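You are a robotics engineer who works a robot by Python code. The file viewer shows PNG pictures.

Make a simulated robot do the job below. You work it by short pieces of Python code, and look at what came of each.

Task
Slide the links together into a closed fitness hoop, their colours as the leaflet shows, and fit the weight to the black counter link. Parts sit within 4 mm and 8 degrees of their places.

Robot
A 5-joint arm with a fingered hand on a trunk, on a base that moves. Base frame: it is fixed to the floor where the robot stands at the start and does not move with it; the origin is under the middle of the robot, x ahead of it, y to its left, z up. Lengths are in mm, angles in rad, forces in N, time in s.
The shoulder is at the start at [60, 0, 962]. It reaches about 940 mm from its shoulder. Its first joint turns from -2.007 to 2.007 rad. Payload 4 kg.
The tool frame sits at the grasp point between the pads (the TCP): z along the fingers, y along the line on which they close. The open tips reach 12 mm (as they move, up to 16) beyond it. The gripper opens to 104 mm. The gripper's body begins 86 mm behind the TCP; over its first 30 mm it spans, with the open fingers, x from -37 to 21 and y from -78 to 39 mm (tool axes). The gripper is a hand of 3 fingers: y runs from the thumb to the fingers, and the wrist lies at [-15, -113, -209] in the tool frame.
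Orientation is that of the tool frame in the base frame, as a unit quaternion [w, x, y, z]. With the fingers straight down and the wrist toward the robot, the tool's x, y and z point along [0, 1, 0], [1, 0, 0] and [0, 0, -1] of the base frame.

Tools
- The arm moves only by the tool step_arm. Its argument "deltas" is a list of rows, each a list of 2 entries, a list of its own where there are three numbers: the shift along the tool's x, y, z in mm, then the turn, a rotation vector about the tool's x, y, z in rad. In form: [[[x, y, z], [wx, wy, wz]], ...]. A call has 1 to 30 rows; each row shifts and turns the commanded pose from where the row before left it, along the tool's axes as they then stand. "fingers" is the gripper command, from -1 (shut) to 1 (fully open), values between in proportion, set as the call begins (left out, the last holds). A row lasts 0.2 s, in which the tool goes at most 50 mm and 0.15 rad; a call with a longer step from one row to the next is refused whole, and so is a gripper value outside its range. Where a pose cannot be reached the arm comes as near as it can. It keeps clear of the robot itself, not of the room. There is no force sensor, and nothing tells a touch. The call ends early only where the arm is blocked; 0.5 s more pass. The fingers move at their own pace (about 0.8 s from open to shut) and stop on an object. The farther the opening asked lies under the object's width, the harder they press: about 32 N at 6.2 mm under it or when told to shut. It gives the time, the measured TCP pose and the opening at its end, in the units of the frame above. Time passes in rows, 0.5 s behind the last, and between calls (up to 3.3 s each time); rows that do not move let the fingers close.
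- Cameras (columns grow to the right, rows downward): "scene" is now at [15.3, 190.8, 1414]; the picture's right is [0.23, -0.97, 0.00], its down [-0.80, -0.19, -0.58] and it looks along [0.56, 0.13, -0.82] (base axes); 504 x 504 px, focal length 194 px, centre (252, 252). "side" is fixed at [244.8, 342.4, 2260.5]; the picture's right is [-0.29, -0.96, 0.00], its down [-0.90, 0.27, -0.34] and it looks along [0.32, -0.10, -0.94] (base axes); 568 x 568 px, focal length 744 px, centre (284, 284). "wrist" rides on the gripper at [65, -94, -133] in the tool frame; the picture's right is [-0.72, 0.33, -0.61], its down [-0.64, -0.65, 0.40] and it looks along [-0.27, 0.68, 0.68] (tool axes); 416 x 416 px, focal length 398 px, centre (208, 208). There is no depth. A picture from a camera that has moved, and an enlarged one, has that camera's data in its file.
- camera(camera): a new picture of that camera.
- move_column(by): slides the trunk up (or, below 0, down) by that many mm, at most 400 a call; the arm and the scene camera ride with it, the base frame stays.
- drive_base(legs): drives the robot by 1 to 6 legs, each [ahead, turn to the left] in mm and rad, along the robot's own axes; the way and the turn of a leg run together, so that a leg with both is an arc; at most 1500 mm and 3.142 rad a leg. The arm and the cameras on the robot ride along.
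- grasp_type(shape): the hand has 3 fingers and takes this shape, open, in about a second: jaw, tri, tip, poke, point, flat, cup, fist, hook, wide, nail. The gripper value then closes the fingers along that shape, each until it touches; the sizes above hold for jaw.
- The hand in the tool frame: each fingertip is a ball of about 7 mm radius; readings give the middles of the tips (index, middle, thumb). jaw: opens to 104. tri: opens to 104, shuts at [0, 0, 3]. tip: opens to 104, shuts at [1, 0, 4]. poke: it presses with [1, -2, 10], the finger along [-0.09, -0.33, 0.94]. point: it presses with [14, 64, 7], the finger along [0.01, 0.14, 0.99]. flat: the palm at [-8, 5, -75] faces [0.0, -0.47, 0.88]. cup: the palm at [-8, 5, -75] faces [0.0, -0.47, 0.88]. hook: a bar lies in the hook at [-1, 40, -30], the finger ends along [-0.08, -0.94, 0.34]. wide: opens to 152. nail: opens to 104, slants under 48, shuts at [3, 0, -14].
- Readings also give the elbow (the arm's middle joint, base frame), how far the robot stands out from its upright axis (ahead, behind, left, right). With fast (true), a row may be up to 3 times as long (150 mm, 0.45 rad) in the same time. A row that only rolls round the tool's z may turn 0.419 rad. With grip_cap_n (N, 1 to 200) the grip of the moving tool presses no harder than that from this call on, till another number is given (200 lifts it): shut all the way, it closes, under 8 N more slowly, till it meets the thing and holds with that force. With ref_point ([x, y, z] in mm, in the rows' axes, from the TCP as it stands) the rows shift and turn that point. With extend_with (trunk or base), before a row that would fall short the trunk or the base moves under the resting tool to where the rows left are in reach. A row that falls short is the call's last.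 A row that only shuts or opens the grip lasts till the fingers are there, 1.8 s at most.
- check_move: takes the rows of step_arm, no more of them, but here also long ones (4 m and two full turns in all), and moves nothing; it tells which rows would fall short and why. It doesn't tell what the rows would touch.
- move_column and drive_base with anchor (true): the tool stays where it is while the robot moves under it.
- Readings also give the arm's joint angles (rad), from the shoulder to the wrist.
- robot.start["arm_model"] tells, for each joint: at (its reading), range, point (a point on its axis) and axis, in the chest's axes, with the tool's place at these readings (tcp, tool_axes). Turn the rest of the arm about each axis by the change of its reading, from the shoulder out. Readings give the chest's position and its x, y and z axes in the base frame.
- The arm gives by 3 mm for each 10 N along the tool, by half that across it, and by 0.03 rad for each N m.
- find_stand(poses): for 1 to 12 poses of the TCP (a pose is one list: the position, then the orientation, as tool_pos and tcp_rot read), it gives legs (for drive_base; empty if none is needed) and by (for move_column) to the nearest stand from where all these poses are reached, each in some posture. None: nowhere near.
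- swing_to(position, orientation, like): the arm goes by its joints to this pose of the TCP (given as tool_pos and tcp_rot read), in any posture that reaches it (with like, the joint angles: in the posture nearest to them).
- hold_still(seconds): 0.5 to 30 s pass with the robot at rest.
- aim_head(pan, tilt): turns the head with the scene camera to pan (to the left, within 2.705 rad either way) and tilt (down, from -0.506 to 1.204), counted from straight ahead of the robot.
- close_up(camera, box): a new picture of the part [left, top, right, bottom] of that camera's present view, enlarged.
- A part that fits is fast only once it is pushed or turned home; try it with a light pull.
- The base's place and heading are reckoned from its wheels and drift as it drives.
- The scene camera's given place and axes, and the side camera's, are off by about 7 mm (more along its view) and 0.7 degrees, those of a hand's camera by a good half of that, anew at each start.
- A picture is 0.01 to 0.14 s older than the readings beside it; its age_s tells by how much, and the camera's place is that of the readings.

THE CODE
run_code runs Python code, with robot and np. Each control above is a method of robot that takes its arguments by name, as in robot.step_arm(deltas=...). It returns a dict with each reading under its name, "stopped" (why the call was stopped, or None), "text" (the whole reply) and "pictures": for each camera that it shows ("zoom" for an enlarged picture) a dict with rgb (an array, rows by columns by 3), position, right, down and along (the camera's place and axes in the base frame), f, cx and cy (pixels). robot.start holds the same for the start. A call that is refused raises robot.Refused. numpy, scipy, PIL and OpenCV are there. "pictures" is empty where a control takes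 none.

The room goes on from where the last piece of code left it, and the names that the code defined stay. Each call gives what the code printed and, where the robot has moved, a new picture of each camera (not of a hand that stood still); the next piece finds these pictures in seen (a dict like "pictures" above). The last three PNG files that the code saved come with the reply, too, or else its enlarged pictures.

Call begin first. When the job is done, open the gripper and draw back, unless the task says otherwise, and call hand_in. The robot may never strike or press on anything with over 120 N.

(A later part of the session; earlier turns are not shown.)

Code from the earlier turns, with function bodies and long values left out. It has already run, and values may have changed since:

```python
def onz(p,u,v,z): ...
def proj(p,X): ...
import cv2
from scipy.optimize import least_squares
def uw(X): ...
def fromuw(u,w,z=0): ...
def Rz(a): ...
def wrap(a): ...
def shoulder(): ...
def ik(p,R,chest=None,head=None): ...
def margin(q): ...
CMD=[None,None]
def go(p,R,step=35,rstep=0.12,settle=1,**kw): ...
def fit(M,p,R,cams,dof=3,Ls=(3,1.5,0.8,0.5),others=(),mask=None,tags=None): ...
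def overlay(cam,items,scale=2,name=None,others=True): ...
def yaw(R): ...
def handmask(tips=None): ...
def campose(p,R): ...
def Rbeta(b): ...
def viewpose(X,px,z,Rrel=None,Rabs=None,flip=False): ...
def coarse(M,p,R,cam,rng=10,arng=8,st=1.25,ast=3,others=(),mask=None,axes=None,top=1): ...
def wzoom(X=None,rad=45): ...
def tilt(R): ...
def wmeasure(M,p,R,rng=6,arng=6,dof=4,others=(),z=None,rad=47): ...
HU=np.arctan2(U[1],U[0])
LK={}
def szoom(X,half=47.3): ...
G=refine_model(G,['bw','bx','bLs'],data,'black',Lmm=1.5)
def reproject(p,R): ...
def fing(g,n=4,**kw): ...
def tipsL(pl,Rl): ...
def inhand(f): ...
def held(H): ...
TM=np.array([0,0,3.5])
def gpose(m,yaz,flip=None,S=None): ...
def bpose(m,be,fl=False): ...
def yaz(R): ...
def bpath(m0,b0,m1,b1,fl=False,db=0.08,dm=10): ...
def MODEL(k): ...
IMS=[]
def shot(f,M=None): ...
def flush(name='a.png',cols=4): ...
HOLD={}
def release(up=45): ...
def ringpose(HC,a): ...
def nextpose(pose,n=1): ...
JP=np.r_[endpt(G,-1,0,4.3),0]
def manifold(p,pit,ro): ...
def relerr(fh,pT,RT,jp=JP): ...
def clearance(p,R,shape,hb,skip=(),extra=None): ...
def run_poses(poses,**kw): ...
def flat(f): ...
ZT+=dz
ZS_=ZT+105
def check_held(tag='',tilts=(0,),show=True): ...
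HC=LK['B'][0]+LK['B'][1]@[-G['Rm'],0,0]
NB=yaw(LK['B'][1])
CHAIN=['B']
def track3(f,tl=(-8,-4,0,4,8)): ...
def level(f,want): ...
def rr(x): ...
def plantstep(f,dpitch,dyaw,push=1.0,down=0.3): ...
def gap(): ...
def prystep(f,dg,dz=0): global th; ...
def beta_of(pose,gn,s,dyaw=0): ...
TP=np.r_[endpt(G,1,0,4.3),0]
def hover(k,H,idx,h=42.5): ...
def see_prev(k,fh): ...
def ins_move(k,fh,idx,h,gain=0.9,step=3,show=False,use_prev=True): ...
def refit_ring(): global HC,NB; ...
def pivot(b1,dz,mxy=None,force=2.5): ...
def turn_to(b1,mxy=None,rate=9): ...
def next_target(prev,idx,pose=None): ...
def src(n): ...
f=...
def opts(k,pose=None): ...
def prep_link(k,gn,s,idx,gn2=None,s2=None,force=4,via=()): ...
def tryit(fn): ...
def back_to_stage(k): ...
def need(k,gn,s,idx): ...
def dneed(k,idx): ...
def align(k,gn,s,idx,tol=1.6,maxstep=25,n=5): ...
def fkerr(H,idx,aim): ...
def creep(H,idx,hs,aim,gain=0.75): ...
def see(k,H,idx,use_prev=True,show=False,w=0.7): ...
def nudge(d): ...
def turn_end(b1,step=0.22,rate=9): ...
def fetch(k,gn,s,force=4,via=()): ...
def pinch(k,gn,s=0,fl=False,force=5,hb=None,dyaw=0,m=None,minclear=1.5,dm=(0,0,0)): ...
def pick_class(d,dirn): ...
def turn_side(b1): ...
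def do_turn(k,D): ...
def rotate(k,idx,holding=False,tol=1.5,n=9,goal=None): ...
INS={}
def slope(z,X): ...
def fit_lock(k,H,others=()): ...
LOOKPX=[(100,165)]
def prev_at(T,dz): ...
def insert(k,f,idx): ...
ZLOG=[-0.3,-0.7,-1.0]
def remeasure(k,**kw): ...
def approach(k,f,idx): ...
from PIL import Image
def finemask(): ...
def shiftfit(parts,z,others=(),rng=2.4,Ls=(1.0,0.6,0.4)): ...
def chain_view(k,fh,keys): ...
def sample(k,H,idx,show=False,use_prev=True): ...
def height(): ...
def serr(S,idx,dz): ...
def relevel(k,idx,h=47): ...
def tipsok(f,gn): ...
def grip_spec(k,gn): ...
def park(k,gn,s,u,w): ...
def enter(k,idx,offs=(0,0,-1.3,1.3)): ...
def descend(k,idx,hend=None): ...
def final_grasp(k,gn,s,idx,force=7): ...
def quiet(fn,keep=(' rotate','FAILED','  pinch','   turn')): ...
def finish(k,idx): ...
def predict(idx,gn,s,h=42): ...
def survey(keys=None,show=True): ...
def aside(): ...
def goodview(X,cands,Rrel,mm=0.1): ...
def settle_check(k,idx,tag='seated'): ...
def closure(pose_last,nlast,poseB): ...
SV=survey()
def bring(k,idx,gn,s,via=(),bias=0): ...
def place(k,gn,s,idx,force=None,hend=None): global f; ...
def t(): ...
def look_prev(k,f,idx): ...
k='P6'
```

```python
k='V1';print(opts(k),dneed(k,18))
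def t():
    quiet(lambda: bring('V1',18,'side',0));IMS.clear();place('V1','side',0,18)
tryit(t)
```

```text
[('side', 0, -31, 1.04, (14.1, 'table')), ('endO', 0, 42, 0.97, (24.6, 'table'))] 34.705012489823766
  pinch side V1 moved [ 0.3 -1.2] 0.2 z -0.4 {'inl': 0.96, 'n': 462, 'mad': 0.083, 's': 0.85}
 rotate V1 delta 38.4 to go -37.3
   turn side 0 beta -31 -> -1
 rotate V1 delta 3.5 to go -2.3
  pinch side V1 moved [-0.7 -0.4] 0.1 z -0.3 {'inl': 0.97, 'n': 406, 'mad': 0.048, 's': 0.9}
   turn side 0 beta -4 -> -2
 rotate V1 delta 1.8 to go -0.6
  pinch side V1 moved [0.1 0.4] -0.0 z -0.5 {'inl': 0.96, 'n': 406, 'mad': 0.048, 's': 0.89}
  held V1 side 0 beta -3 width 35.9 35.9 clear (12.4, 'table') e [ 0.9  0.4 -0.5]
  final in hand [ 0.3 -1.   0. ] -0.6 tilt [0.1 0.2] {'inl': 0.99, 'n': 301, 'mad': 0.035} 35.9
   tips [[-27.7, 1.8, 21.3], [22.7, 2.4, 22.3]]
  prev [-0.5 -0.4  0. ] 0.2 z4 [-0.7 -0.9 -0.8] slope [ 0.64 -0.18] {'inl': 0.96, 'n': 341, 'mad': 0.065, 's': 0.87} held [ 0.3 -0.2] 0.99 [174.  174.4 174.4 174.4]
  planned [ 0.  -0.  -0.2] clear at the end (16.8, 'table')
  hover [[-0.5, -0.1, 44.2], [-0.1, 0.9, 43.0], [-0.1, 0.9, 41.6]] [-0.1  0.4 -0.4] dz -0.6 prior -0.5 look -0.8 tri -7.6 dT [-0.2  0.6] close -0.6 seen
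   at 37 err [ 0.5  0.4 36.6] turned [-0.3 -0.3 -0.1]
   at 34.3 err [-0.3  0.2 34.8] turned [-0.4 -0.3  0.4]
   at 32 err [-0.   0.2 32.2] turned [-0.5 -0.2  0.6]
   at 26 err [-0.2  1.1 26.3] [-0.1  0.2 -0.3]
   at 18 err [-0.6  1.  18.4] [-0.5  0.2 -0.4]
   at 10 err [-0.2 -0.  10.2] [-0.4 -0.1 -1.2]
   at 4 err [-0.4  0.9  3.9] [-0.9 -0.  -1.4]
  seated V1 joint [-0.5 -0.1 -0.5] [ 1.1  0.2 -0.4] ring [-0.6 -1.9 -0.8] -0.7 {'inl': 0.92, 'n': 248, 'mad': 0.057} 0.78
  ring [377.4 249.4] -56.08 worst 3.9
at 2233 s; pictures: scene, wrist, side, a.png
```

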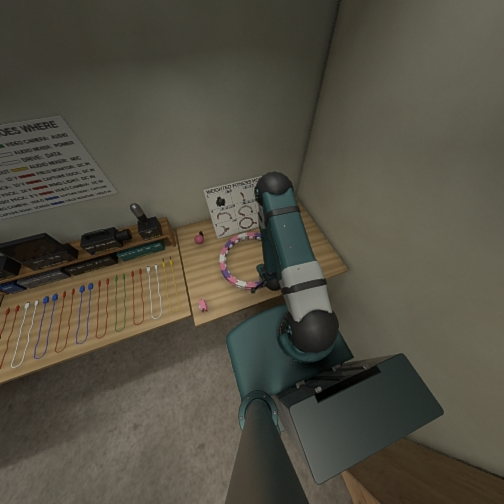

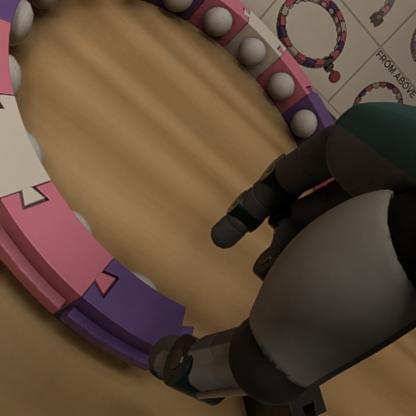

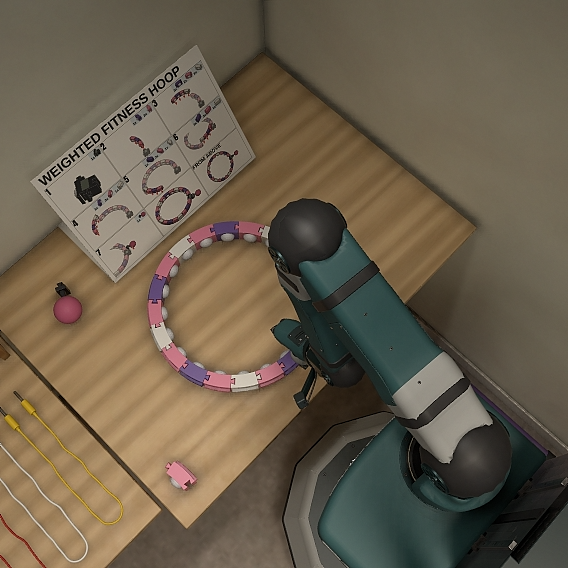

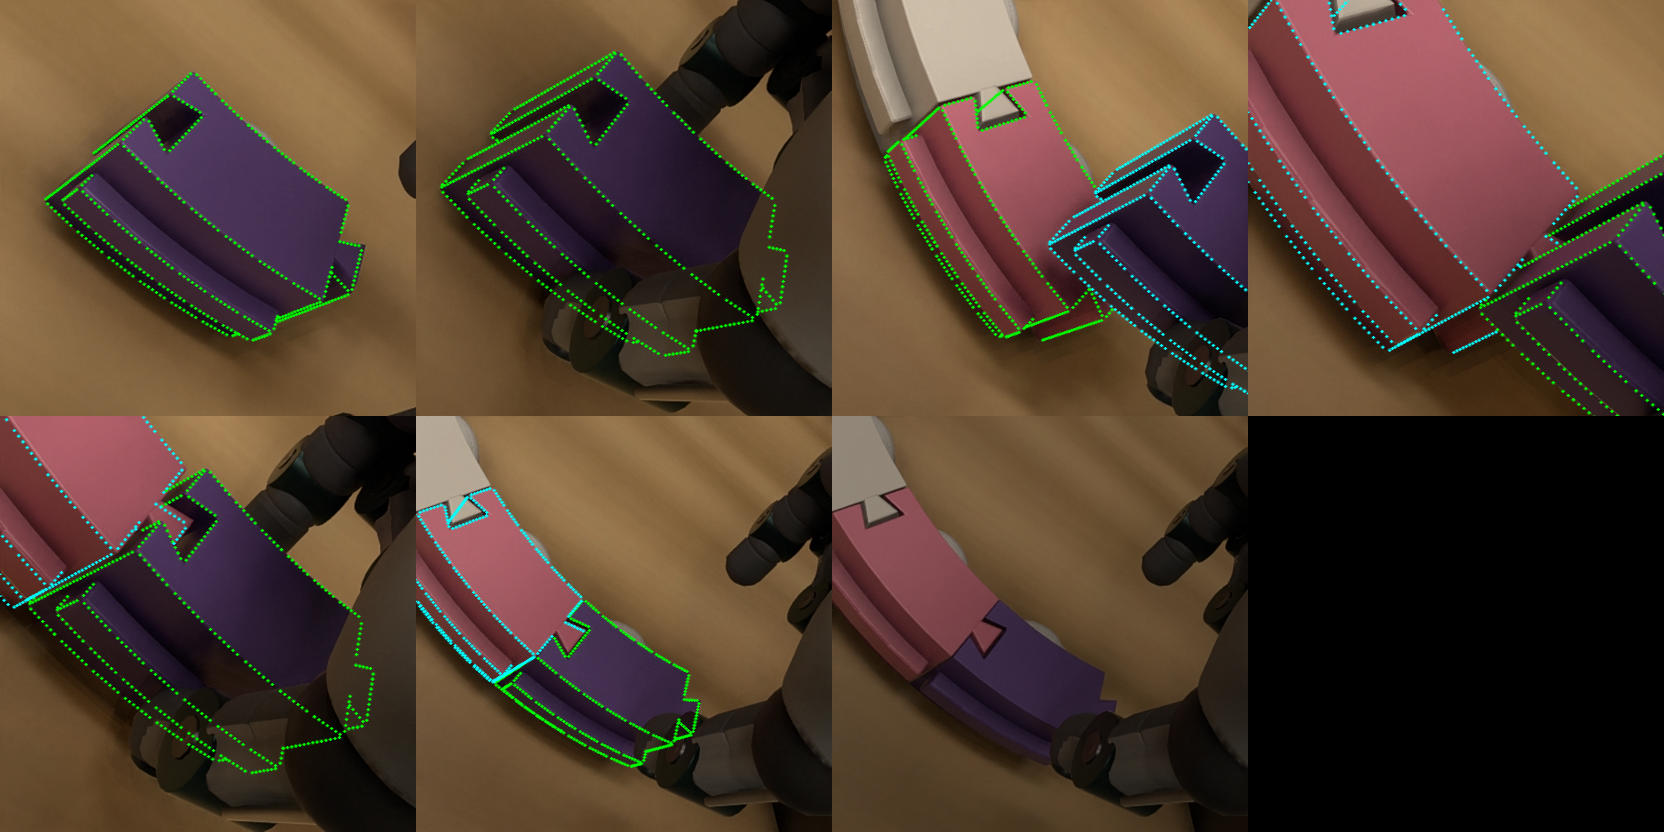

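```python
def safelift(z):
    """rise, moving away from the robot as far as the elbow needs"""
    p=np.r_[CMD[0][:2],z];d=(p-shoulder())*[1,1,0];d/=np.linalg.norm(d)
    while margin(ik(p,reproject(p,CMD[1])))<0.08: p=p+d*5
    if CMD[0][2]<z-1: go(p,reproject(p,CMD[1]),step=20,settle=0)
def lift(z=885): safelift(z)
def travel(p,R,z=None,step=45):
    z=max(ZS_,p[2]) if z is None else z
    safelift(z);go(np.r_[p[:2],z],R,settle=0,step=step,rstep=0.14)
k='P10';print(opts(k),dneed(k,19))
def t():
    global SV
    quiet(lambda: bring('P10',19,'endO',0));IMS.clear();aside();SV=survey();print('closure',closure(SV[0]['V1'],18,SV[0]['B']))
tryit(t)
Image.fromarray(robot.close_up(camera='side',box=[130,200,350,420])['pictures']['zoom']['rgb']).save('b.png')
```

```text
[('side', 0, -52, 0.5, (13.2, 'table')), ('endO', 0, 22, 0.46, (23.5, 'table')), ('endI', 0, 44, 0.49, (23.6, 'table'))] 22.71460282139849
  pinch endO P10 moved [ 3.  -0.4] 0.2 z -1.5 {'inl': 0.96, 'n': 374, 'mad': 0.083, 's': 0.87}
 rotate P10 delta 52.6 to go -25.4
   turn endO 0 beta 22 -> 31
 rotate P10 delta 46.3 to go -19.1
  pinch side P10 moved [-1.4  0.5] -0.1 z -1.3 {'inl': 0.96, 'n': 445, 'mad': 0.073, 's': 0.78}
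   turn side 0 beta -45 -> -22
 rotate P10 delta 28.4 to go -1.2
centre [375.5 249.3] NB -56.11 R 166.51
0 B [1.7 3.5] 1.7 vs LK [-0.5  1.7] 0.83
1 P7 [1.6 2.6] 0.9 vs LK [-0.5  2.1] 0.82
2 V2 [1.8 1.6] 0.8 vs LK [-1.8 -0.1] 0.81
3 P4 [1.  0.3] 1.6 vs LK [-1.6  1.8] 0.86
4 W1 [-0.5 -0.7] 1.4 vs LK [-0.7  0.9] 0.96
5 P3 [-1.6 -0.1] 0.1 vs LK [-1.2  2.2] 0.84
6 V4 [-0.9  0.7] -2.0 vs LK [0.2 2.7] 0.87
7 P8 [0.1 0.5] 0.3 vs LK [-1.5  1.9] 0.81
8 W2 [0.1 0.1] 0.2 vs LK [-1.8  2.1] 0.98
9 P5 [-0.5 -1. ] 0.6 vs LK [1.1 1.6] 0.74
10 V3 [-1.2  0.4] 0.5 vs LK [-2.1  2.2] 0.89
11 P9 [-1.3  1.2] 0.6 vs LK [-2.3  1.9] 0.85
12 W4 [-1.3  0.8] 0.0 vs LK [-1.1 -0.3] 0.85
13 P2 [-0.7  0.2] -1.6 vs LK [-0.8  0.4] 0.76
14 V5 [ 0.6 -0.7] -1.0 vs LK [0.5 1.2] 0.75
15 P1 [ 1.3 -1.3] -0.0 vs LK [-0.3  1.2] 0.84
16 W3 [ 0.6 -2. ] 0.3 vs LK [0.2 1.9] 0.87
17 P6 [-0.1 -2.6] -0.7 vs LK [-1.4  2.3] 0.81
18 V1 [-0.8 -3.5] -0.3 vs LK [-2.2  3.1] 0.88
closure (array([-4.9, -6.3]), np.float64(-2.0))
at 2277 s; pictures: scene, wrist, side, b.png
```

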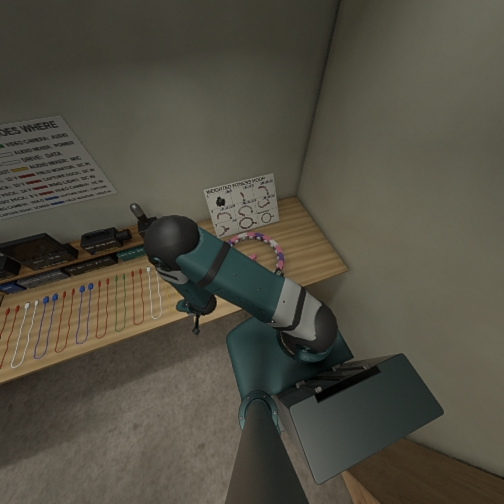

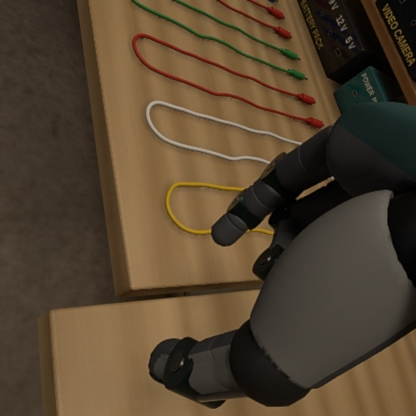

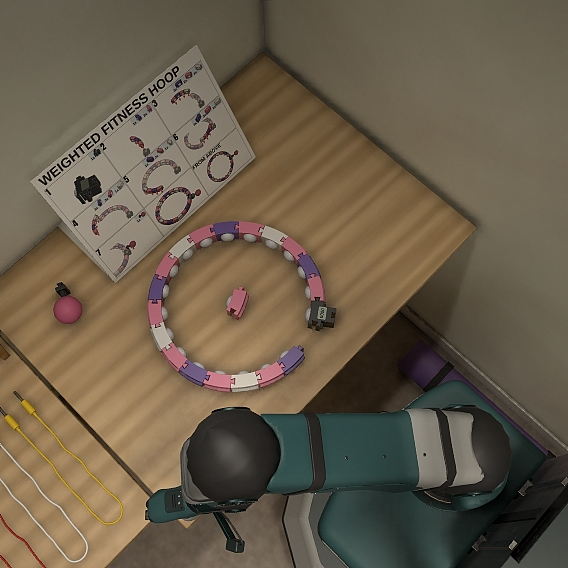

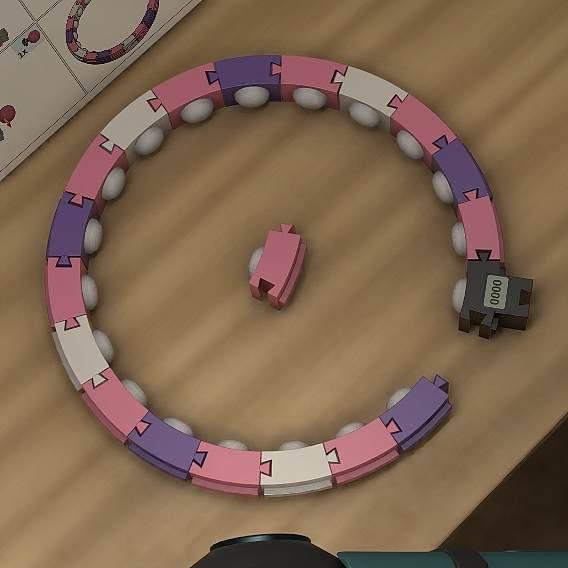

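```python
_grip_spec2=grip_spec
def grip_spec(k,gn):
    if gn=='ext': return np.array([28.5,0,27]),np.pi/2,30,(27,36)
    return _grip_spec2(k,gn)
m,a,hb,_=grip_spec('B','ext');g=gpose(LK['B'][0]+LK['B'][1]@m,yaw(LK['B'][1])+a,False);print(np.degrees(g[2]),margin(ik(g[0],g[1])),[clearance(g[0]+[0,0,dz],g[1],'tip',hb,skip=('B',)) for dz in (0,10,25)],clearance(g[0],g[1],'tip',hb))
print([round(margin(ik(*viewpose(LK['B'][0]+[0,0,19],(135,255),ZT+72,Rbeta(b)))),2) for b in (0.35,g[2])])
def t():
    pinch('B','ext',0,force=8);f=check_held('ext');print(tipsL(*f[:2]).round(1))
k='B';tryit(t)
```

```text
22.15781665748179 0.28770291254154623 [(3.6, 'P7'), (7.4, 'P7'), (13.4, 'P7')] (3.6, 'P7')
[np.float64(0.13), np.float64(0.12)]
FAILED AssertionError(('ik', array([-0.336,  1.053,  0.   ,  2.572,  0.   , -1.164,  0.256])))
  File "code12", line 39, in go
    ps=jpath(np.array(p,float),R,step,rstep); return run_poses(ps+[ps[-1]]*settle,**kw)
  File "code12", line 36, in jpath
    for pp,RR in ps: assert margin(ik(pp,RR))>0.01,('ik',ik(pp,RR))
                            ^^^^^^^^^^^^^^^^^^^^^^
at 2278 s; pictures: scene, wrist, side
```

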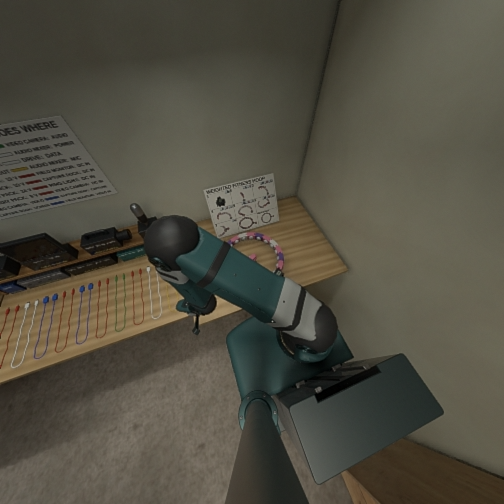

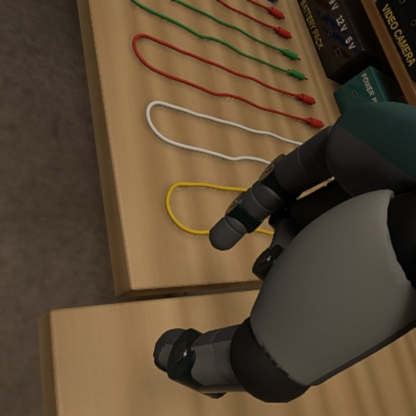

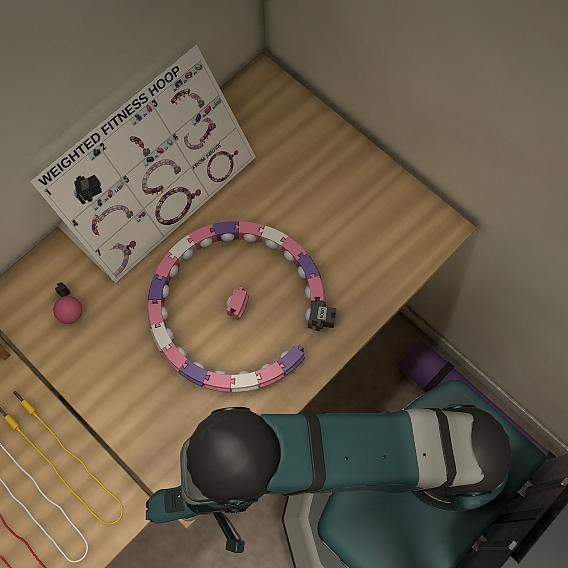

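```python
def home(z=100):
    p,R=bpose(np.r_[HC[:2],ZT+z],0);safelift(ZT+85);go(p,R,step=40,settle=0)
def aside():
    home(115);p,R=bpose(np.r_[fromuw(20,20)[:2],ZT+130],0);go(p,R,step=40)
def t():
    global fB0
    home();pinch('B','ext',0,force=8);fB0=check_held('ext');print(tipsL(*fB0[:2]).round(1))
k='B';tryit(t)
```

```text
pinch ext B moved [-0.1  1.5] 0.3 z -0.4 {'inl': 0.9, 'n': 354, 'mad': 0.072, 's': 0.82}
  held B ext 0 beta 22 width 27.7 28.3 clear (3.6, 'P7') e [-1.   1.  -0.1]
  ext in hand [ 0.5 -0.4  0.5] 0.9 tilt [-0.   0.2] {'inl': 0.77, 'n': 365, 'mad': 0.087} 28.3
[[ 28.9  21.   26.1]
 [ 60.2  -3.3  80.6]
 [ 29.4 -21.2  27. ]]
at 2290 s; pictures: scene, wrist, side, a.png
```

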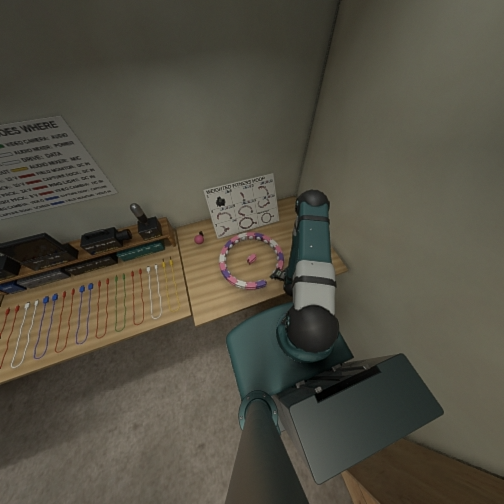

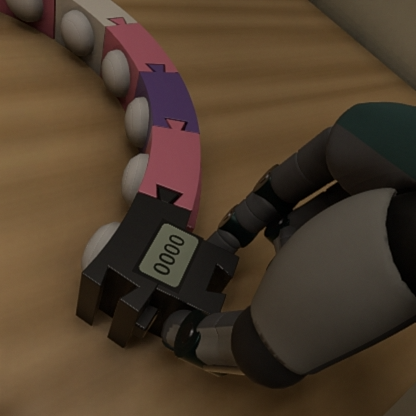

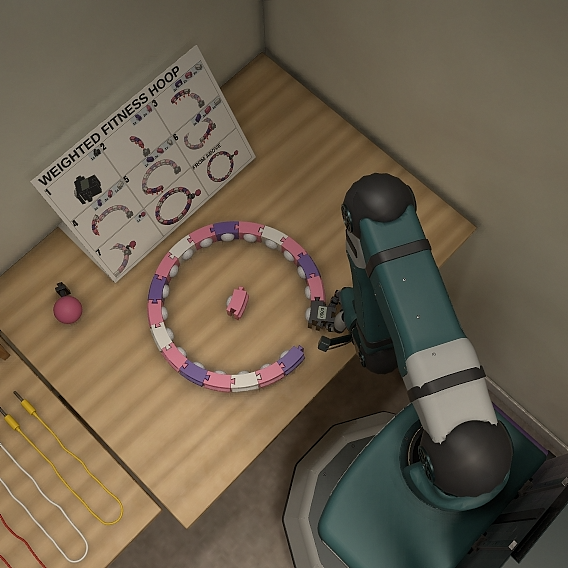

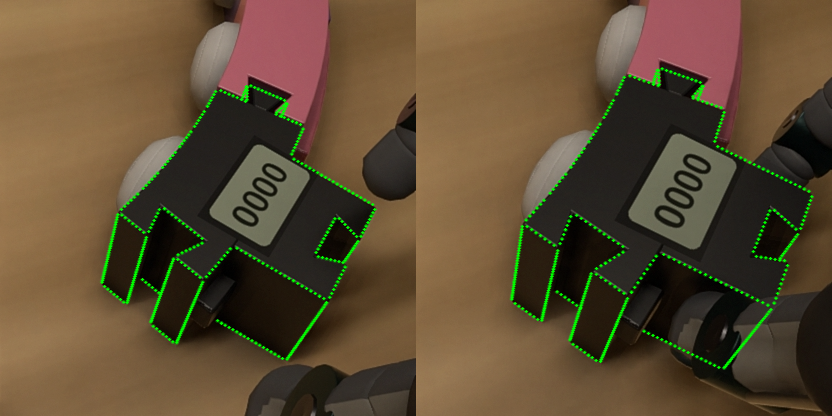

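```python
def survey(keys=None,ref=None,show=True):
    keys=keys or CHAIN;out={};Z=[]
    for i in range(0,len(keys),2):
        ks=keys[i:i+2];base=(ref or LK);X=np.mean([base[j][0] for j in ks],0)+[0,0,19];z=szoom(X);Z.append(z)
        for j in ks:
            oth=[(MODEL(n),*base[n][:2]) for n in keys if n!=j and np.linalg.norm(base[n][0]-base[j][0])<70];pl,Rl=base[j][:2];pl=np.r_[pl[:2],ZT]
            c=coarse(MODEL(j),pl,Rl,z,rng=6,arng=3,st=1,ast=3,others=oth);out[j]=fit(MODEL(j),c[1],c[2],[z],dof=3,Ls=(2,1.2,0.8),others=oth)
    P=np.array([out[j][0][:2] for j in keys]);Y=np.array([yaw(out[j][1]) for j in keys]);a=np.arange(len(keys))*np.radians(18)
    def res(x): return (P-x[:2]-x[3]*np.c_[np.cos(a+x[2]),np.sin(a+x[2])]).ravel()
    s=least_squares(res,np.r_[HC[:2],NB,G['Rm']]);r=s.fun.reshape(-1,2);print('centre',uw(np.r_[s.x[:2],0]).round(1),'NB',np.degrees(s.x[2]-HU).round(2),'R',s.x[3].round(2))
    rr=np.array([r[i]@Rz(a[i]+s.x[2])[:2,:2] for i in range(len(keys))])
    print(' radial',rr[:,0].round(1));print(' tangen',rr[:,1].round(1));print(' yaw   ',np.degrees(wrap(Y-a-s.x[2])).round(1));print(' inl',min(out[j][2]['inl'] for j in keys))
    if ref: print(' moved ',np.array([np.linalg.norm((out[j][0]-ref[j][0])[:2]) for j in keys]).round(1))
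    return out,s.x,Z
def drag(dB):
    d=LK['B'][1]@np.r_[dB,0];n=int(np.ceil(np.linalg.norm(d)/1.0));p0=CMD[0].copy();R=CMD[1]
    run_poses([(p0+d*s,reproject(p0+d*s,R)) for s in np.linspace(0,1,n+1)[1:]]+[(p0+d,reproject(p0+d,R))])
IMS.clear();S0_=survey(ref=SV[0]);print(closure(S0_[0]['V1'],18,S0_[0]['B']))
drag([-2.4,-2.8]);S1_=survey(ref=S0_[0]);print(closure(S1_[0]['V1'],18,S1_[0]['B']))
Image.fromarray(robot.close_up(camera='side',box=[130,200,350,420])['pictures']['zoom']['rgb']).save('b.png')
```

```text
centre [375.5 249.4] NB -56.06 R 166.49
 radial [ 1.6  1.6  1.8  1.  -0.5 -1.6 -0.9  0.1  0.1 -0.5 -1.2 -1.3 -1.3 -0.7  0.7  1.3  0.7 -0.1 -0.7]
 tangen [ 4.1  3.   1.6  0.2 -1.  -0.3  0.6  0.3 -0.1 -0.1  0.3  1.1  0.7  0.2 -0.7 -1.4 -2.1 -2.7 -3.6]
 yaw    [ 2.5  1.   1.   1.2  1.3 -0.  -2.   0.4  0.3  1.2  0.5  0.5 -0.  -1.5 -1.  -0.1  0.2 -0.7 -0.3]
 inl 0.79
 moved  [0.8 0.6 0.1 0.1 0.1 0.  0.  0.  0.1 1.  0.  0.  0.  0.1 0.  0.  0.  0.  0. ]
(array([-5.3, -6.9]), np.float64(-2.8))
centre [375.2 249.5] NB -56.09 R 166.2
 radial [-0.5  0.   1.7  1.8  0.1 -1.1 -0.5  0.3  0.2 -0.4 -1.2 -1.4 -1.4 -0.7  0.8  1.5  0.9  0.3 -0.3]
 tangen [ 2.6  2.5  1.7  0.5 -0.8 -0.5  0.3  0.1 -0.4 -0.3  0.2  1.2  0.9  0.5 -0.4 -1.  -1.6 -2.2 -3.2]
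 yaw    [ 1.9 -1.1 -0.5  1.4  1.4  0.  -1.9  0.4  0.4  1.2  0.5  0.6  0.  -1.5 -1.  -0.1  0.2 -0.7 -0.3]
 inl 0.77
 moved  [3.2 2.2 0.7 0.4 0.4 0.  0.  0.  0.  0.  0.  0.  0.  0.  0.  0.  0.  0.1 0. ]
(array([-2.2, -5.3]), np.float64(-2.2))
at 2291 s; pictures: scene, wrist, side, b.png
```

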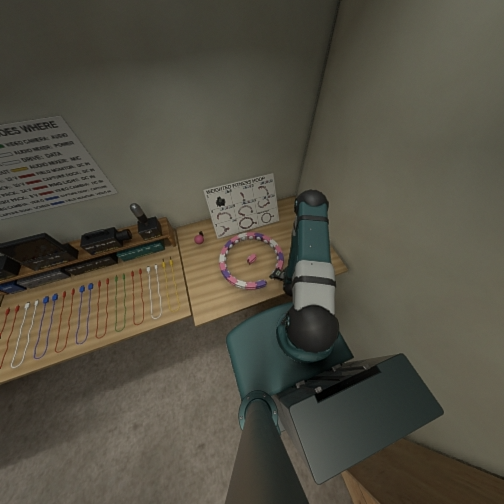

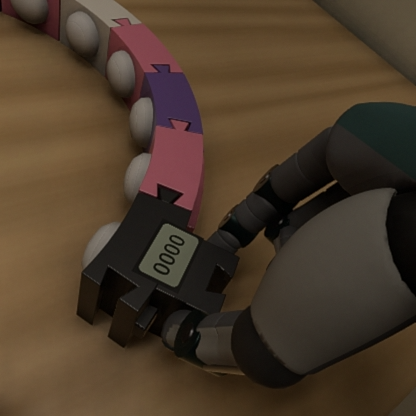

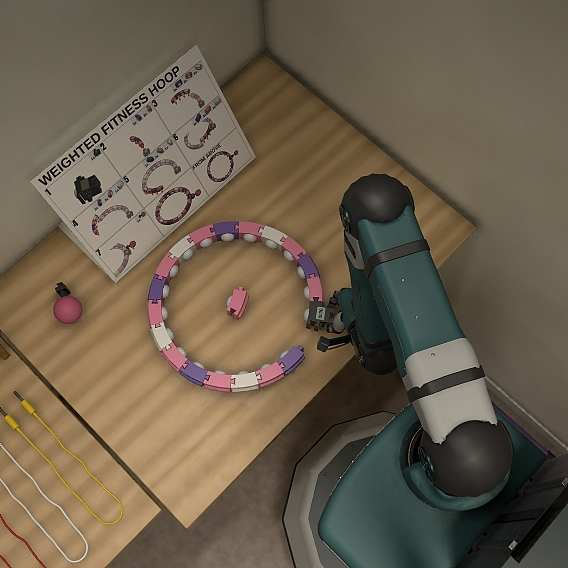

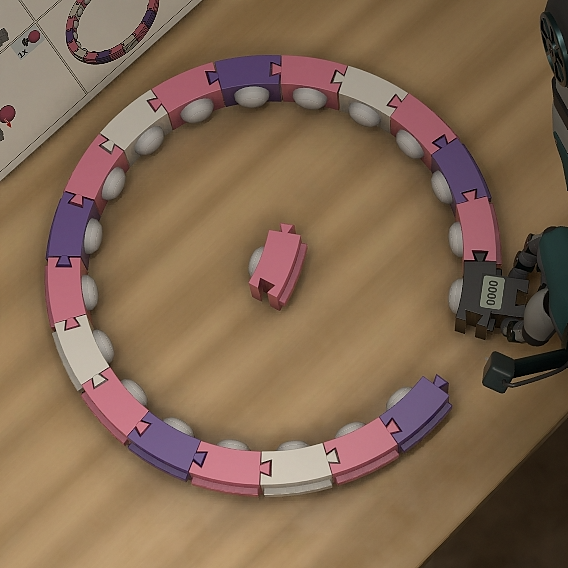

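```python
drag([-0.2,-3.2]);S2_=survey(ref=S1_[0]);print(closure(S2_[0]['V1'],18,S2_[0]['B']))
IMS.clear();f=check_held('ext');z=wzoom(LK['P7'][0]+[0,0,38],60);IMS.append(z['rgb']);flush()
```

```text
centre [374.7 249.1] NB -56.3 R 166.08
 radial [ 0.4 -0.4  0.5  1.4  0.8 -0.4  0.2  1.   0.7 -0.1 -1.  -1.4 -1.6 -1.   0.3  1.   0.4 -0.2 -0.6]
 tangen [ 0.   0.1  0.6  0.6  0.1  0.   0.8  0.3 -0.2 -0.3  0.2  1.1  0.9  0.6 -0.1 -0.4 -0.9 -1.3 -2.1]
 yaw    [ 2.2 -0.6 -1.   0.2  1.6  0.2 -1.8  0.6  0.5  1.4  0.7  0.8  0.2 -1.3 -0.8  0.1  0.4 -0.5 -0.1]
 inl 0.76
 moved  [3.9 3.7 2.8 1.4 0.  0.1 0.  0.  0.  0.  0.  0.  0.  0.  0.  0.  0.  0.  0. ]
(array([-2.9, -1.5]), np.float64(-2.3))
  ext in hand [-0.1  0.4 -0.1] -0.5 tilt [-0.   0.2] {'inl': 0.77, 'n': 364, 'mad': 0.071} 28.5
at 2293 s; pictures: scene, wrist, side, a.png
```

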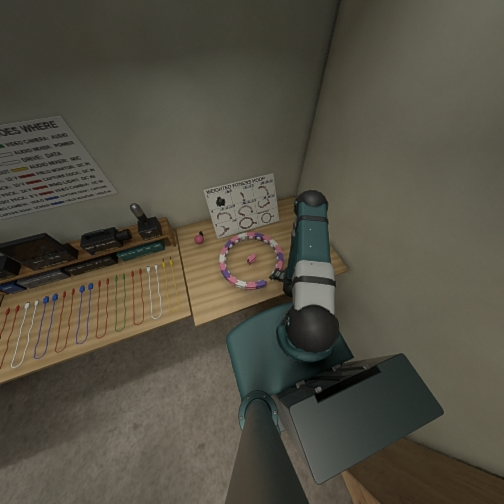

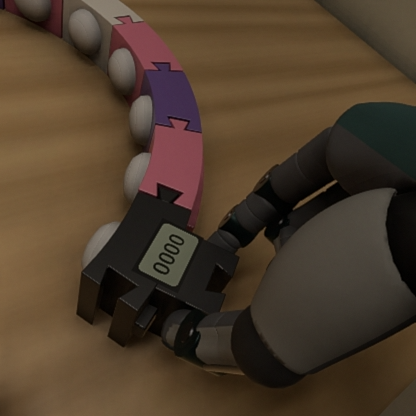

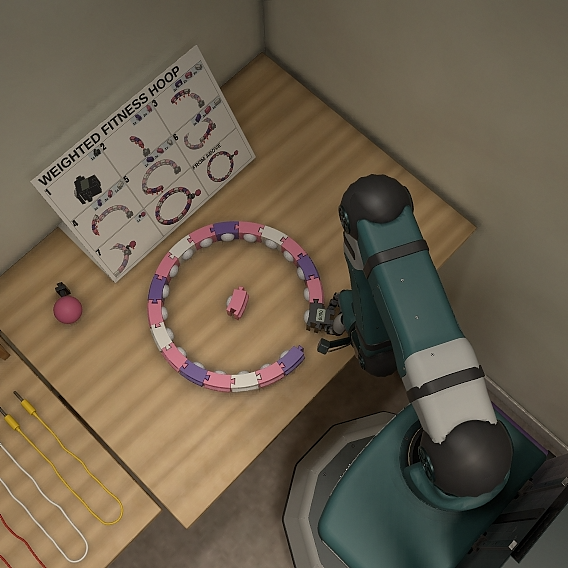

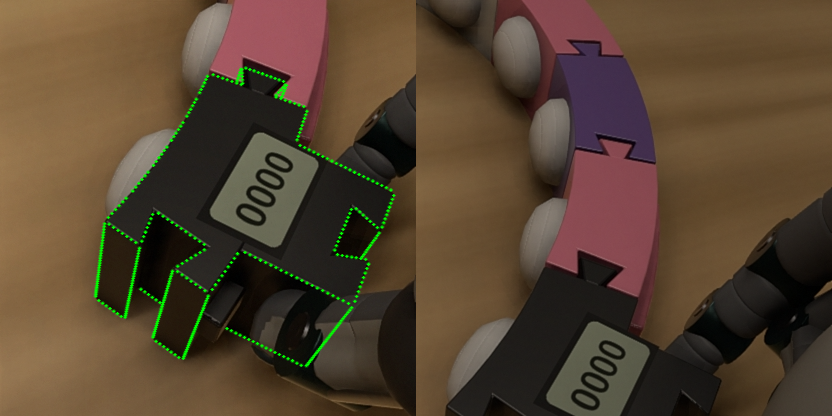

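```python
fing(-1,n=2,grip_cap_n=5)
mc=CMD[0]+CMD[1]@TM;m2=mc+LK['B'][1]@[-1.2,-1.0,0];g=gpose(m2,yaz(CMD[1])-np.radians(2.2),False);print(np.degrees([HOLD['be'],g[2]]))
run_poses(bpath(mc,HOLD['be'],m2+[0,0,-0.3],g[2],False,db=0.02,dm=0.6));HOLD['be']=g[2]
S3_=survey(ref=S2_[0]);print(closure(S3_[0]['V1'],18,S3_[0]['B']))
release();S4_=survey(ref=S3_[0]);print(closure(S4_[0]['V1'],18,S4_[0]['B']))
```

```text
[21.842 25.248]
centre [374.6 249.2] NB -56.31 R 165.88
 radial [-1.1 -1.1  0.3  1.6  1.1 -0.1  0.4  1.1  0.8 -0.  -1.  -1.4 -1.6 -1.   0.3  1.1  0.6  0.1 -0.3]
 tangen [-0.2 -0.1  0.6  0.4 -0.  -0.1  0.6  0.2 -0.4 -0.3  0.1  1.2  1.   0.8  0.1 -0.2 -0.7 -1.1 -1.9]
 yaw    [ 1.1 -1.2 -1.7  0.   1.6  0.2 -1.7  0.7  0.6  1.4  0.7  0.8  0.2 -1.3 -0.8  0.1  0.4 -0.4 -0.1]
 inl 0.73
 moved  [1.8 1.2 0.5 0.2 0.  0.  0.  0.  0.  0.  0.  0.  0.  0.  0.  0.  0.  0.  0. ]
(array([-0.7, -1.3]), np.float64(-1.2))
centre [374.6 249.2] NB -56.31 R 165.9
 radial [-1.  -1.   0.3  1.6  1.1 -0.1  0.4  1.1  0.8 -0.  -1.  -1.4 -1.6 -1.   0.3  1.1  0.6  0.1 -0.3]
 tangen [-0.2 -0.1  0.6  0.5 -0.  -0.1  0.7  0.2 -0.4 -0.3  0.2  1.1  1.   0.7  0.1 -0.2 -0.7 -1.1 -1.9]
 yaw    [ 0.9 -1.  -1.8  0.   1.6  0.2 -1.7  0.7  0.6  1.4  0.7  0.8  0.2 -1.3 -0.8  0.1  0.4 -0.4 -0.1]
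 inl 0.75
 moved  [0.1 0.1 0.  0.  0.  0.  0.  0.  0.  0.  0.  0.  0.  0.  0.  0.  0.  0.  0. ]
(array([-0.7, -1.3]), np.float64(-1.0))
at 2297 s; pictures: scene, wrist, side, 3281_zoom.png, 3282_zoom.png, 3283_zoom.png
```

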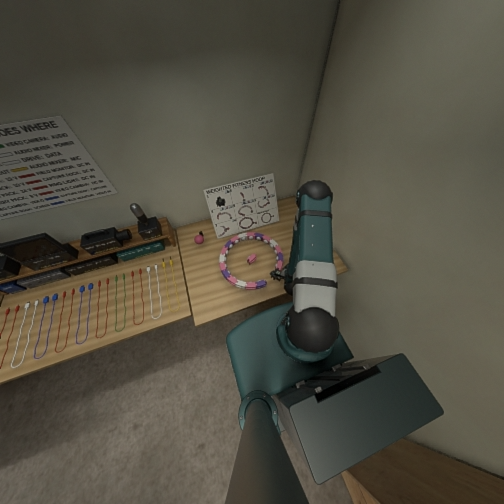

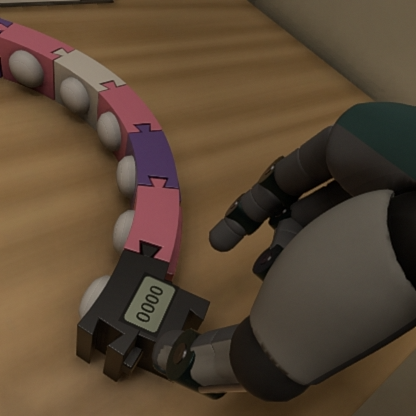

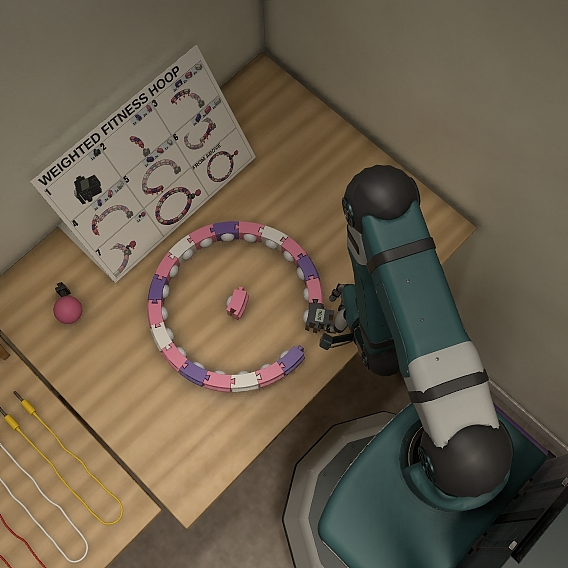

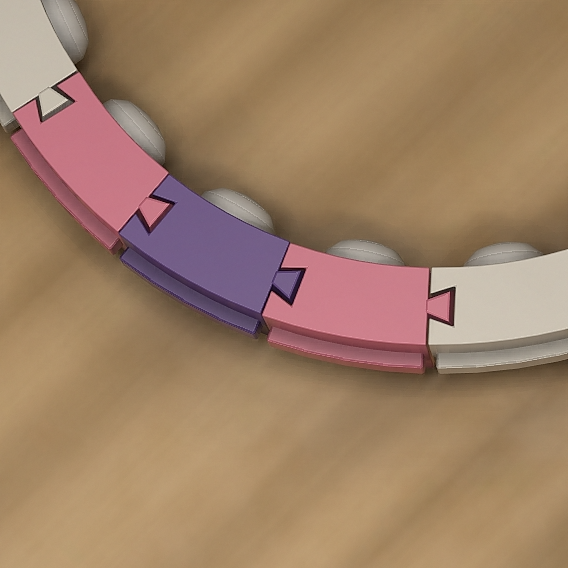

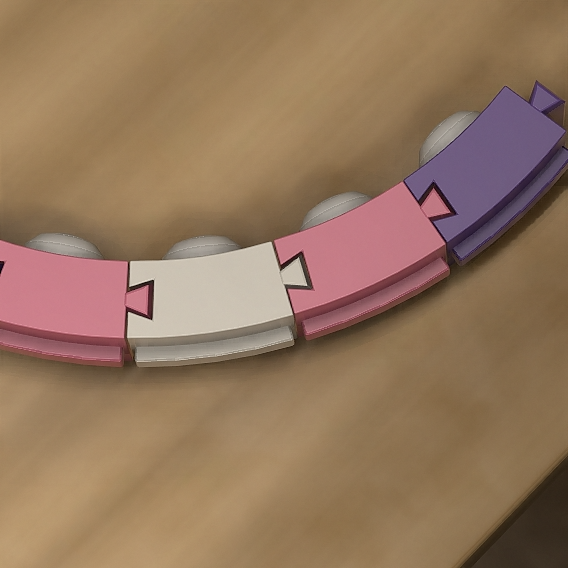

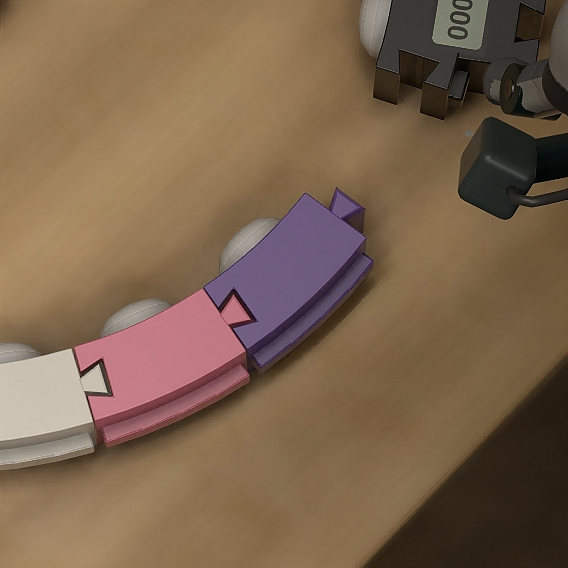

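```python
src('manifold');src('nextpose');print(JP,TP)
for j in CHAIN[:4]:
    d=S4_[0][j][0]-SV[0][j][0];dy=wrap(yaw(S4_[0][j][1])-yaw(SV[0][j][1]))
    if j!='B': LK[j]=(LK[j][0]+d,Rz(dy)@LK[j][1])
LK['B']=(S4_[0]['B'][0]+(LK['V1'][0]-S4_[0]['V1'][0]),S4_[0]['B'][1]);refit_ring()
q0=ik(*bpose(HC+[0,0,90],0));PS0=q0[1]+q0[3]+q0[5];print(PS0)
def findview(pts,zs=(85,100,115),mm=0.1):
    X=pts.mean(0);hm=handmask();D=cv2.distanceTransform(np.pad(~hm,1)[...].astype(np.uint8),cv2.DIST_L2,3)[1:-1,1:-1];best=None
    for z in zs:
      for dp in (0,-0.15,-0.3,-0.45):
        for roll in (-0.4,0,0.4,0.8):
          for px in ((110,130),(130,160),(110,200),(100,250),(160,110)):
            p=np.r_[X[:2],ZT+z]
            for i in range(5): R=manifold(p,PS0+dp,roll);p[:2]+=(X-onz(campose(p,R),px[0],px[1],X[2]))[:2]
            R=manifold(p,PS0+dp,roll)
            if margin(ik(p,R))<mm: continue
            c=campose(p,R);q=proj(c,pts)
            if q.min()<0 or q.max()>415: continue
            d=D[q[:,1].astype(int),q[:,0].astype(int)].min();s=min(d,15)-8*np.linalg.norm(slope(c,X))-0.02*np.linalg.norm(X-c['position'])
            if (best is None or s>best[0]) and clearance(p,R,'tip',44)[0]>15: best=(s,p,R,z,dp,roll,px,d)
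    return best
pts=np.array([LK[j][0]+LK[j][1]@[x,y,38] for j,ys in (('V1',(-27,33)),('B',(-27,27))) for x in (-14,12) for y in ys])
v=findview(pts);print(v[3:],uw(v[1]))
```

```text
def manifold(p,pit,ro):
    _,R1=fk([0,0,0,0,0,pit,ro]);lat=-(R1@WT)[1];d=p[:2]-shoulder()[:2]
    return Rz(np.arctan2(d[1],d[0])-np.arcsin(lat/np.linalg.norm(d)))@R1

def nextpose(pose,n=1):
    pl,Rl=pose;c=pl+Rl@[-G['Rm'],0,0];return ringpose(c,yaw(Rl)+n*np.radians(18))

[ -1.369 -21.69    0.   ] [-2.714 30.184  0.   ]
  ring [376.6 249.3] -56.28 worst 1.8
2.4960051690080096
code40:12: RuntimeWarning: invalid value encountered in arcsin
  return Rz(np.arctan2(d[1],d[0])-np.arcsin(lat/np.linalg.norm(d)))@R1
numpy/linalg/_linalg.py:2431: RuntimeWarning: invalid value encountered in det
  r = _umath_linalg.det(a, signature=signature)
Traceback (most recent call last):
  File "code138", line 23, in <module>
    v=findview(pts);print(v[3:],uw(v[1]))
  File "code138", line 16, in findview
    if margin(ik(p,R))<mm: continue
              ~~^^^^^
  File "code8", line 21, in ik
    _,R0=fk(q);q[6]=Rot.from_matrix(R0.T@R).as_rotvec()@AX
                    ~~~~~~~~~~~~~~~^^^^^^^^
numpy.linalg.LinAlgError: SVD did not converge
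at 2297 s; pictures: none, as the robot has not moved
```

```python
def findview(pts,zs=(85,100,115),mm=0.1,dps=(0,-0.15,-0.3,-0.45),rolls=(-0.4,0,0.4,0.8)):
    X=pts.mean(0);hm=handmask();D=cv2.distanceTransform(np.pad(~hm,1).astype(np.uint8),cv2.DIST_L2,3)[1:-1,1:-1];best=None
    for z in zs:
      for dp in dps:
        for roll in rolls:
          for px in ((110,130),(130,160),(110,200),(100,250),(160,110)):
            p=np.r_[X[:2],ZT+z]
            try:
              with np.errstate(invalid='raise'):
                for i in range(5): R=manifold(p,PS0+dp,roll);p[:2]+=(X-onz(campose(p,R),px[0],px[1],X[2]))[:2]
                R=manifold(p,PS0+dp,roll)
                if margin(ik(p,R))<mm: continue
            except Exception: continue
            c=campose(p,R);q=proj(c,pts)
            if q.min()<0 or q.max()>415: continue
            d=D[q[:,1].astype(int),q[:,0].astype(int)].min();s=min(d,15)-8*np.linalg.norm(slope(c,X))-0.02*np.linalg.norm(X-c['position'])
            if (best is None or s>best[0]) and clearance(p,R,'tip',44)[0]>15: best=(s,p,R,z,dp,roll,px,d)
    return best
v=findview(pts,mm=0.06,dps=(0,-0.15,-0.3,-0.45,-0.6));print(v if v is None else (v[3:],uw(v[1]),ik(v[1],v[2]).round(2)))
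```

```text
None
at 2297 s; pictures: none, as the robot has not moved
```

```python
pts=np.array([LK[j][0]+LK[j][1]@[x,y,38] for j,ys in (('V1',(5,33)),('B',(-27,-5))) for x in (-14,12) for y in ys])
v=findview(pts,zs=(70,85,100,120),mm=0.05,dps=(0.15,0,-0.15,-0.3,-0.45,-0.6),rolls=(-0.8,-0.4,0,0.4,0.8));print(v if v is None else (v[3:],uw(v[1]),ik(v[1],v[2]).round(2)))
```

```text
((70, 0.15, 0.8, (110, 200), np.float32(18.145)), array([429.871,  27.326]), array([ 0.4 ,  1.17,  0.  ,  2.51,  0.  , -1.03,  0.8 ]))
at 2297 s; pictures: none, as the robot has not moved
```

```python
def gapview():
    out=[]
    for i in range(2):
        if i: nudge([0,0,-1])
        z=wzoom(None);r={}
        for j,o in (('V1',['P6','B']),('B',['P7','V1'])):
            zz=wzoom(LK[j][0]+[0,0,19],50);f_=wmeasure(MODEL(j),np.r_[LK[j][0][:2],ZT+np.mean(ZLOG[-4:])],LK[j][1],dof=3,others=[(MODEL(n),*LK[n]) for n in o],z=zz,rng=4,arng=3);r[j]=f_
            f4=fit(MODEL(j),f_[0],f_[1],[zz],dof=4,Ls=(0.8,0.5),mask=zz['mask'],others=[(MODEL(n),*LK[n]) for n in o]);r[j+'4']=f4
            if i: shot(f_,MODEL(j))
        print(closure(r['V1'],18,r['B']),r['V1'][2],r['B'][2],'z4',round(r['V14'][0][2]-ZT,1),round(r['B4'][0][2]-ZT,1),closure(r['V14'],18,r['B4']),'slopes',(slope(z,r['V1'][0]+[0,0,38])@LK['B'][1][:2,:2]).round(2),(slope(z,r['B'][0]+[0,0,38])@LK['B'][1][:2,:2]).round(2))
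    return r
def t():
    global GV
    p=np.r_[CMD[0][:2],ZT+72];go(p,reproject(p,CMD[1]));go(v[1],v[2],step=20);GV=gapview()
tryit(t)
```

```text
(array([-0.8, -1.6]), np.float64(-0.5)) {'inl': 0.88, 'n': 217, 'mad': 0.072, 's': 0.58} {'inl': 0.86, 'n': 394, 'mad': 0.082, 's': 0.92} z4 -0.9 0.2 (array([-1., -1.]), np.float64(-0.5)) slopes [ 0.32 -0.15] [ 0.15 -0.65]
(array([-0.8, -1.5]), np.float64(-0.6)) {'inl': 0.9, 'n': 218, 'mad': 0.071, 's': 0.57} {'inl': 0.88, 'n': 388, 'mad': 0.091, 's': 0.93} z4 -0.9 0.2 (array([-1., -1.]), np.float64(-0.5)) slopes [ 0.32 -0.15] [ 0.15 -0.65]
at 2300 s; pictures: scene, wrist, side, a.png
```

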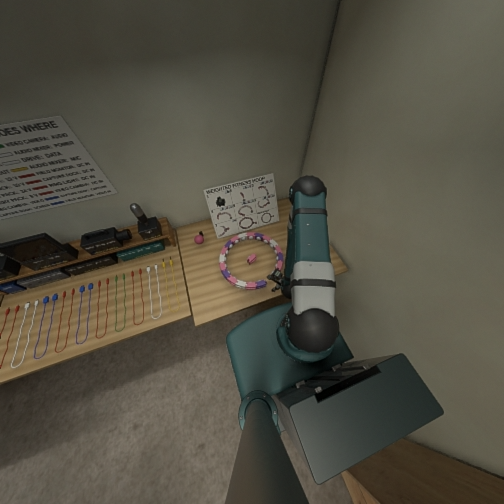

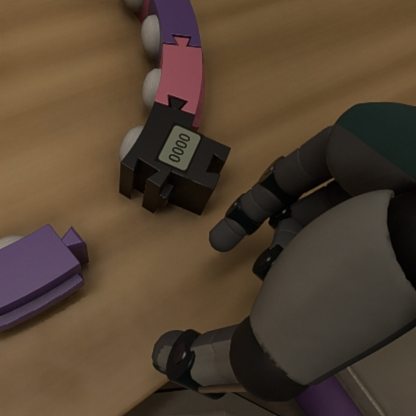

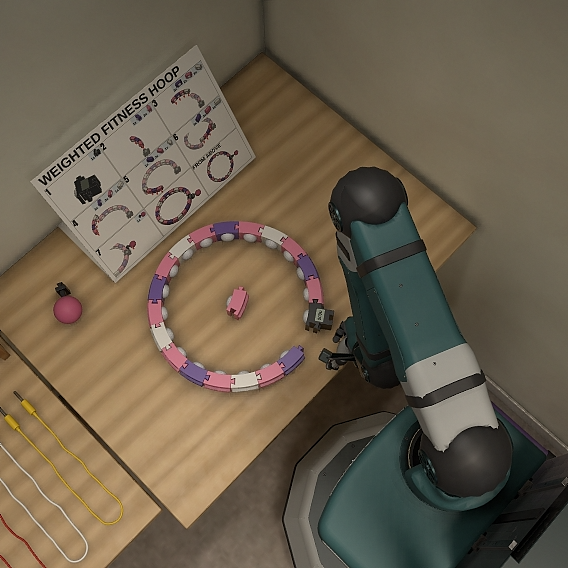

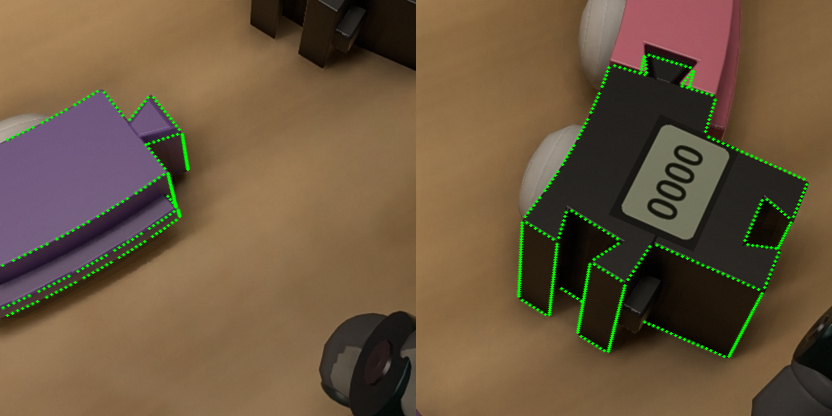

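```python
LK['V1']=flat(GV['V1']);LK['B']=flat(GV['B'])
_next_target=next_target
def next_target(prev,idx,pose=None):
    if idx!=19: return _next_target(prev,idx,pose)
    pp,Rp=LK[prev] if pose is None else pose;J=pp+Rp@TP;RT=Rz(yaw(Rp)+np.radians(18-0.95));return J-RT@JP+RT@[0,0.3,0],RT
pT,RT=next_target('V1',19);pT=pT+RT@[0,0.35,0];print('tail end error',relerr(nextpose((pT,RT)),*LK['B']),'dneed',dneed('P10',19))
def t():
    home(85);rotate('P10',19,tol=0.8,n=3)
k='P10';tryit(t)
```

```text
tail end error (array([ 0.225, -1.172,  0.   ]), array([ 0.   ,  0.   , -1.512])) dneed 1.8148504141571555
 rotate P10 delta 28.4 to go -1.8
  pinch side P10 moved [0.  0.2] -0.1 z -1.2 {'inl': 0.95, 'n': 463, 'mad': 0.072, 's': 0.79}
  held P10 side 0 beta -23 width 37.6 37.1 clear (13.5, 'table') e [-0.1  1.1  0.4]
   in hand [-0.2 -0.7  1. ] 1.0 tilt [-0.2 -0.2] {'inl': 0.92, 'n': 311, 'mad': 0.081} 37.1
   turn side 0 beta -23 -> -20
  turn in hand [-0.2  0.1 -0.5] -0.5 tilt [ 0.1 -0.3] {'inl': 0.89, 'n': 311, 'mad': 0.077} 37.7
     beta -20 tips [[-27.8, 2.1, 21.5], [25.2, 1.0, 22.9]]
  released P10 moved [ 0.7 -0.6] 0.2 z -0.8 {'inl': 0.95, 'n': 407, 'mad': 0.065, 's': 0.73}
 rotate P10 delta 26.6 to go -0.0
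at 2315 s; pictures: scene, wrist, side, a.png
```

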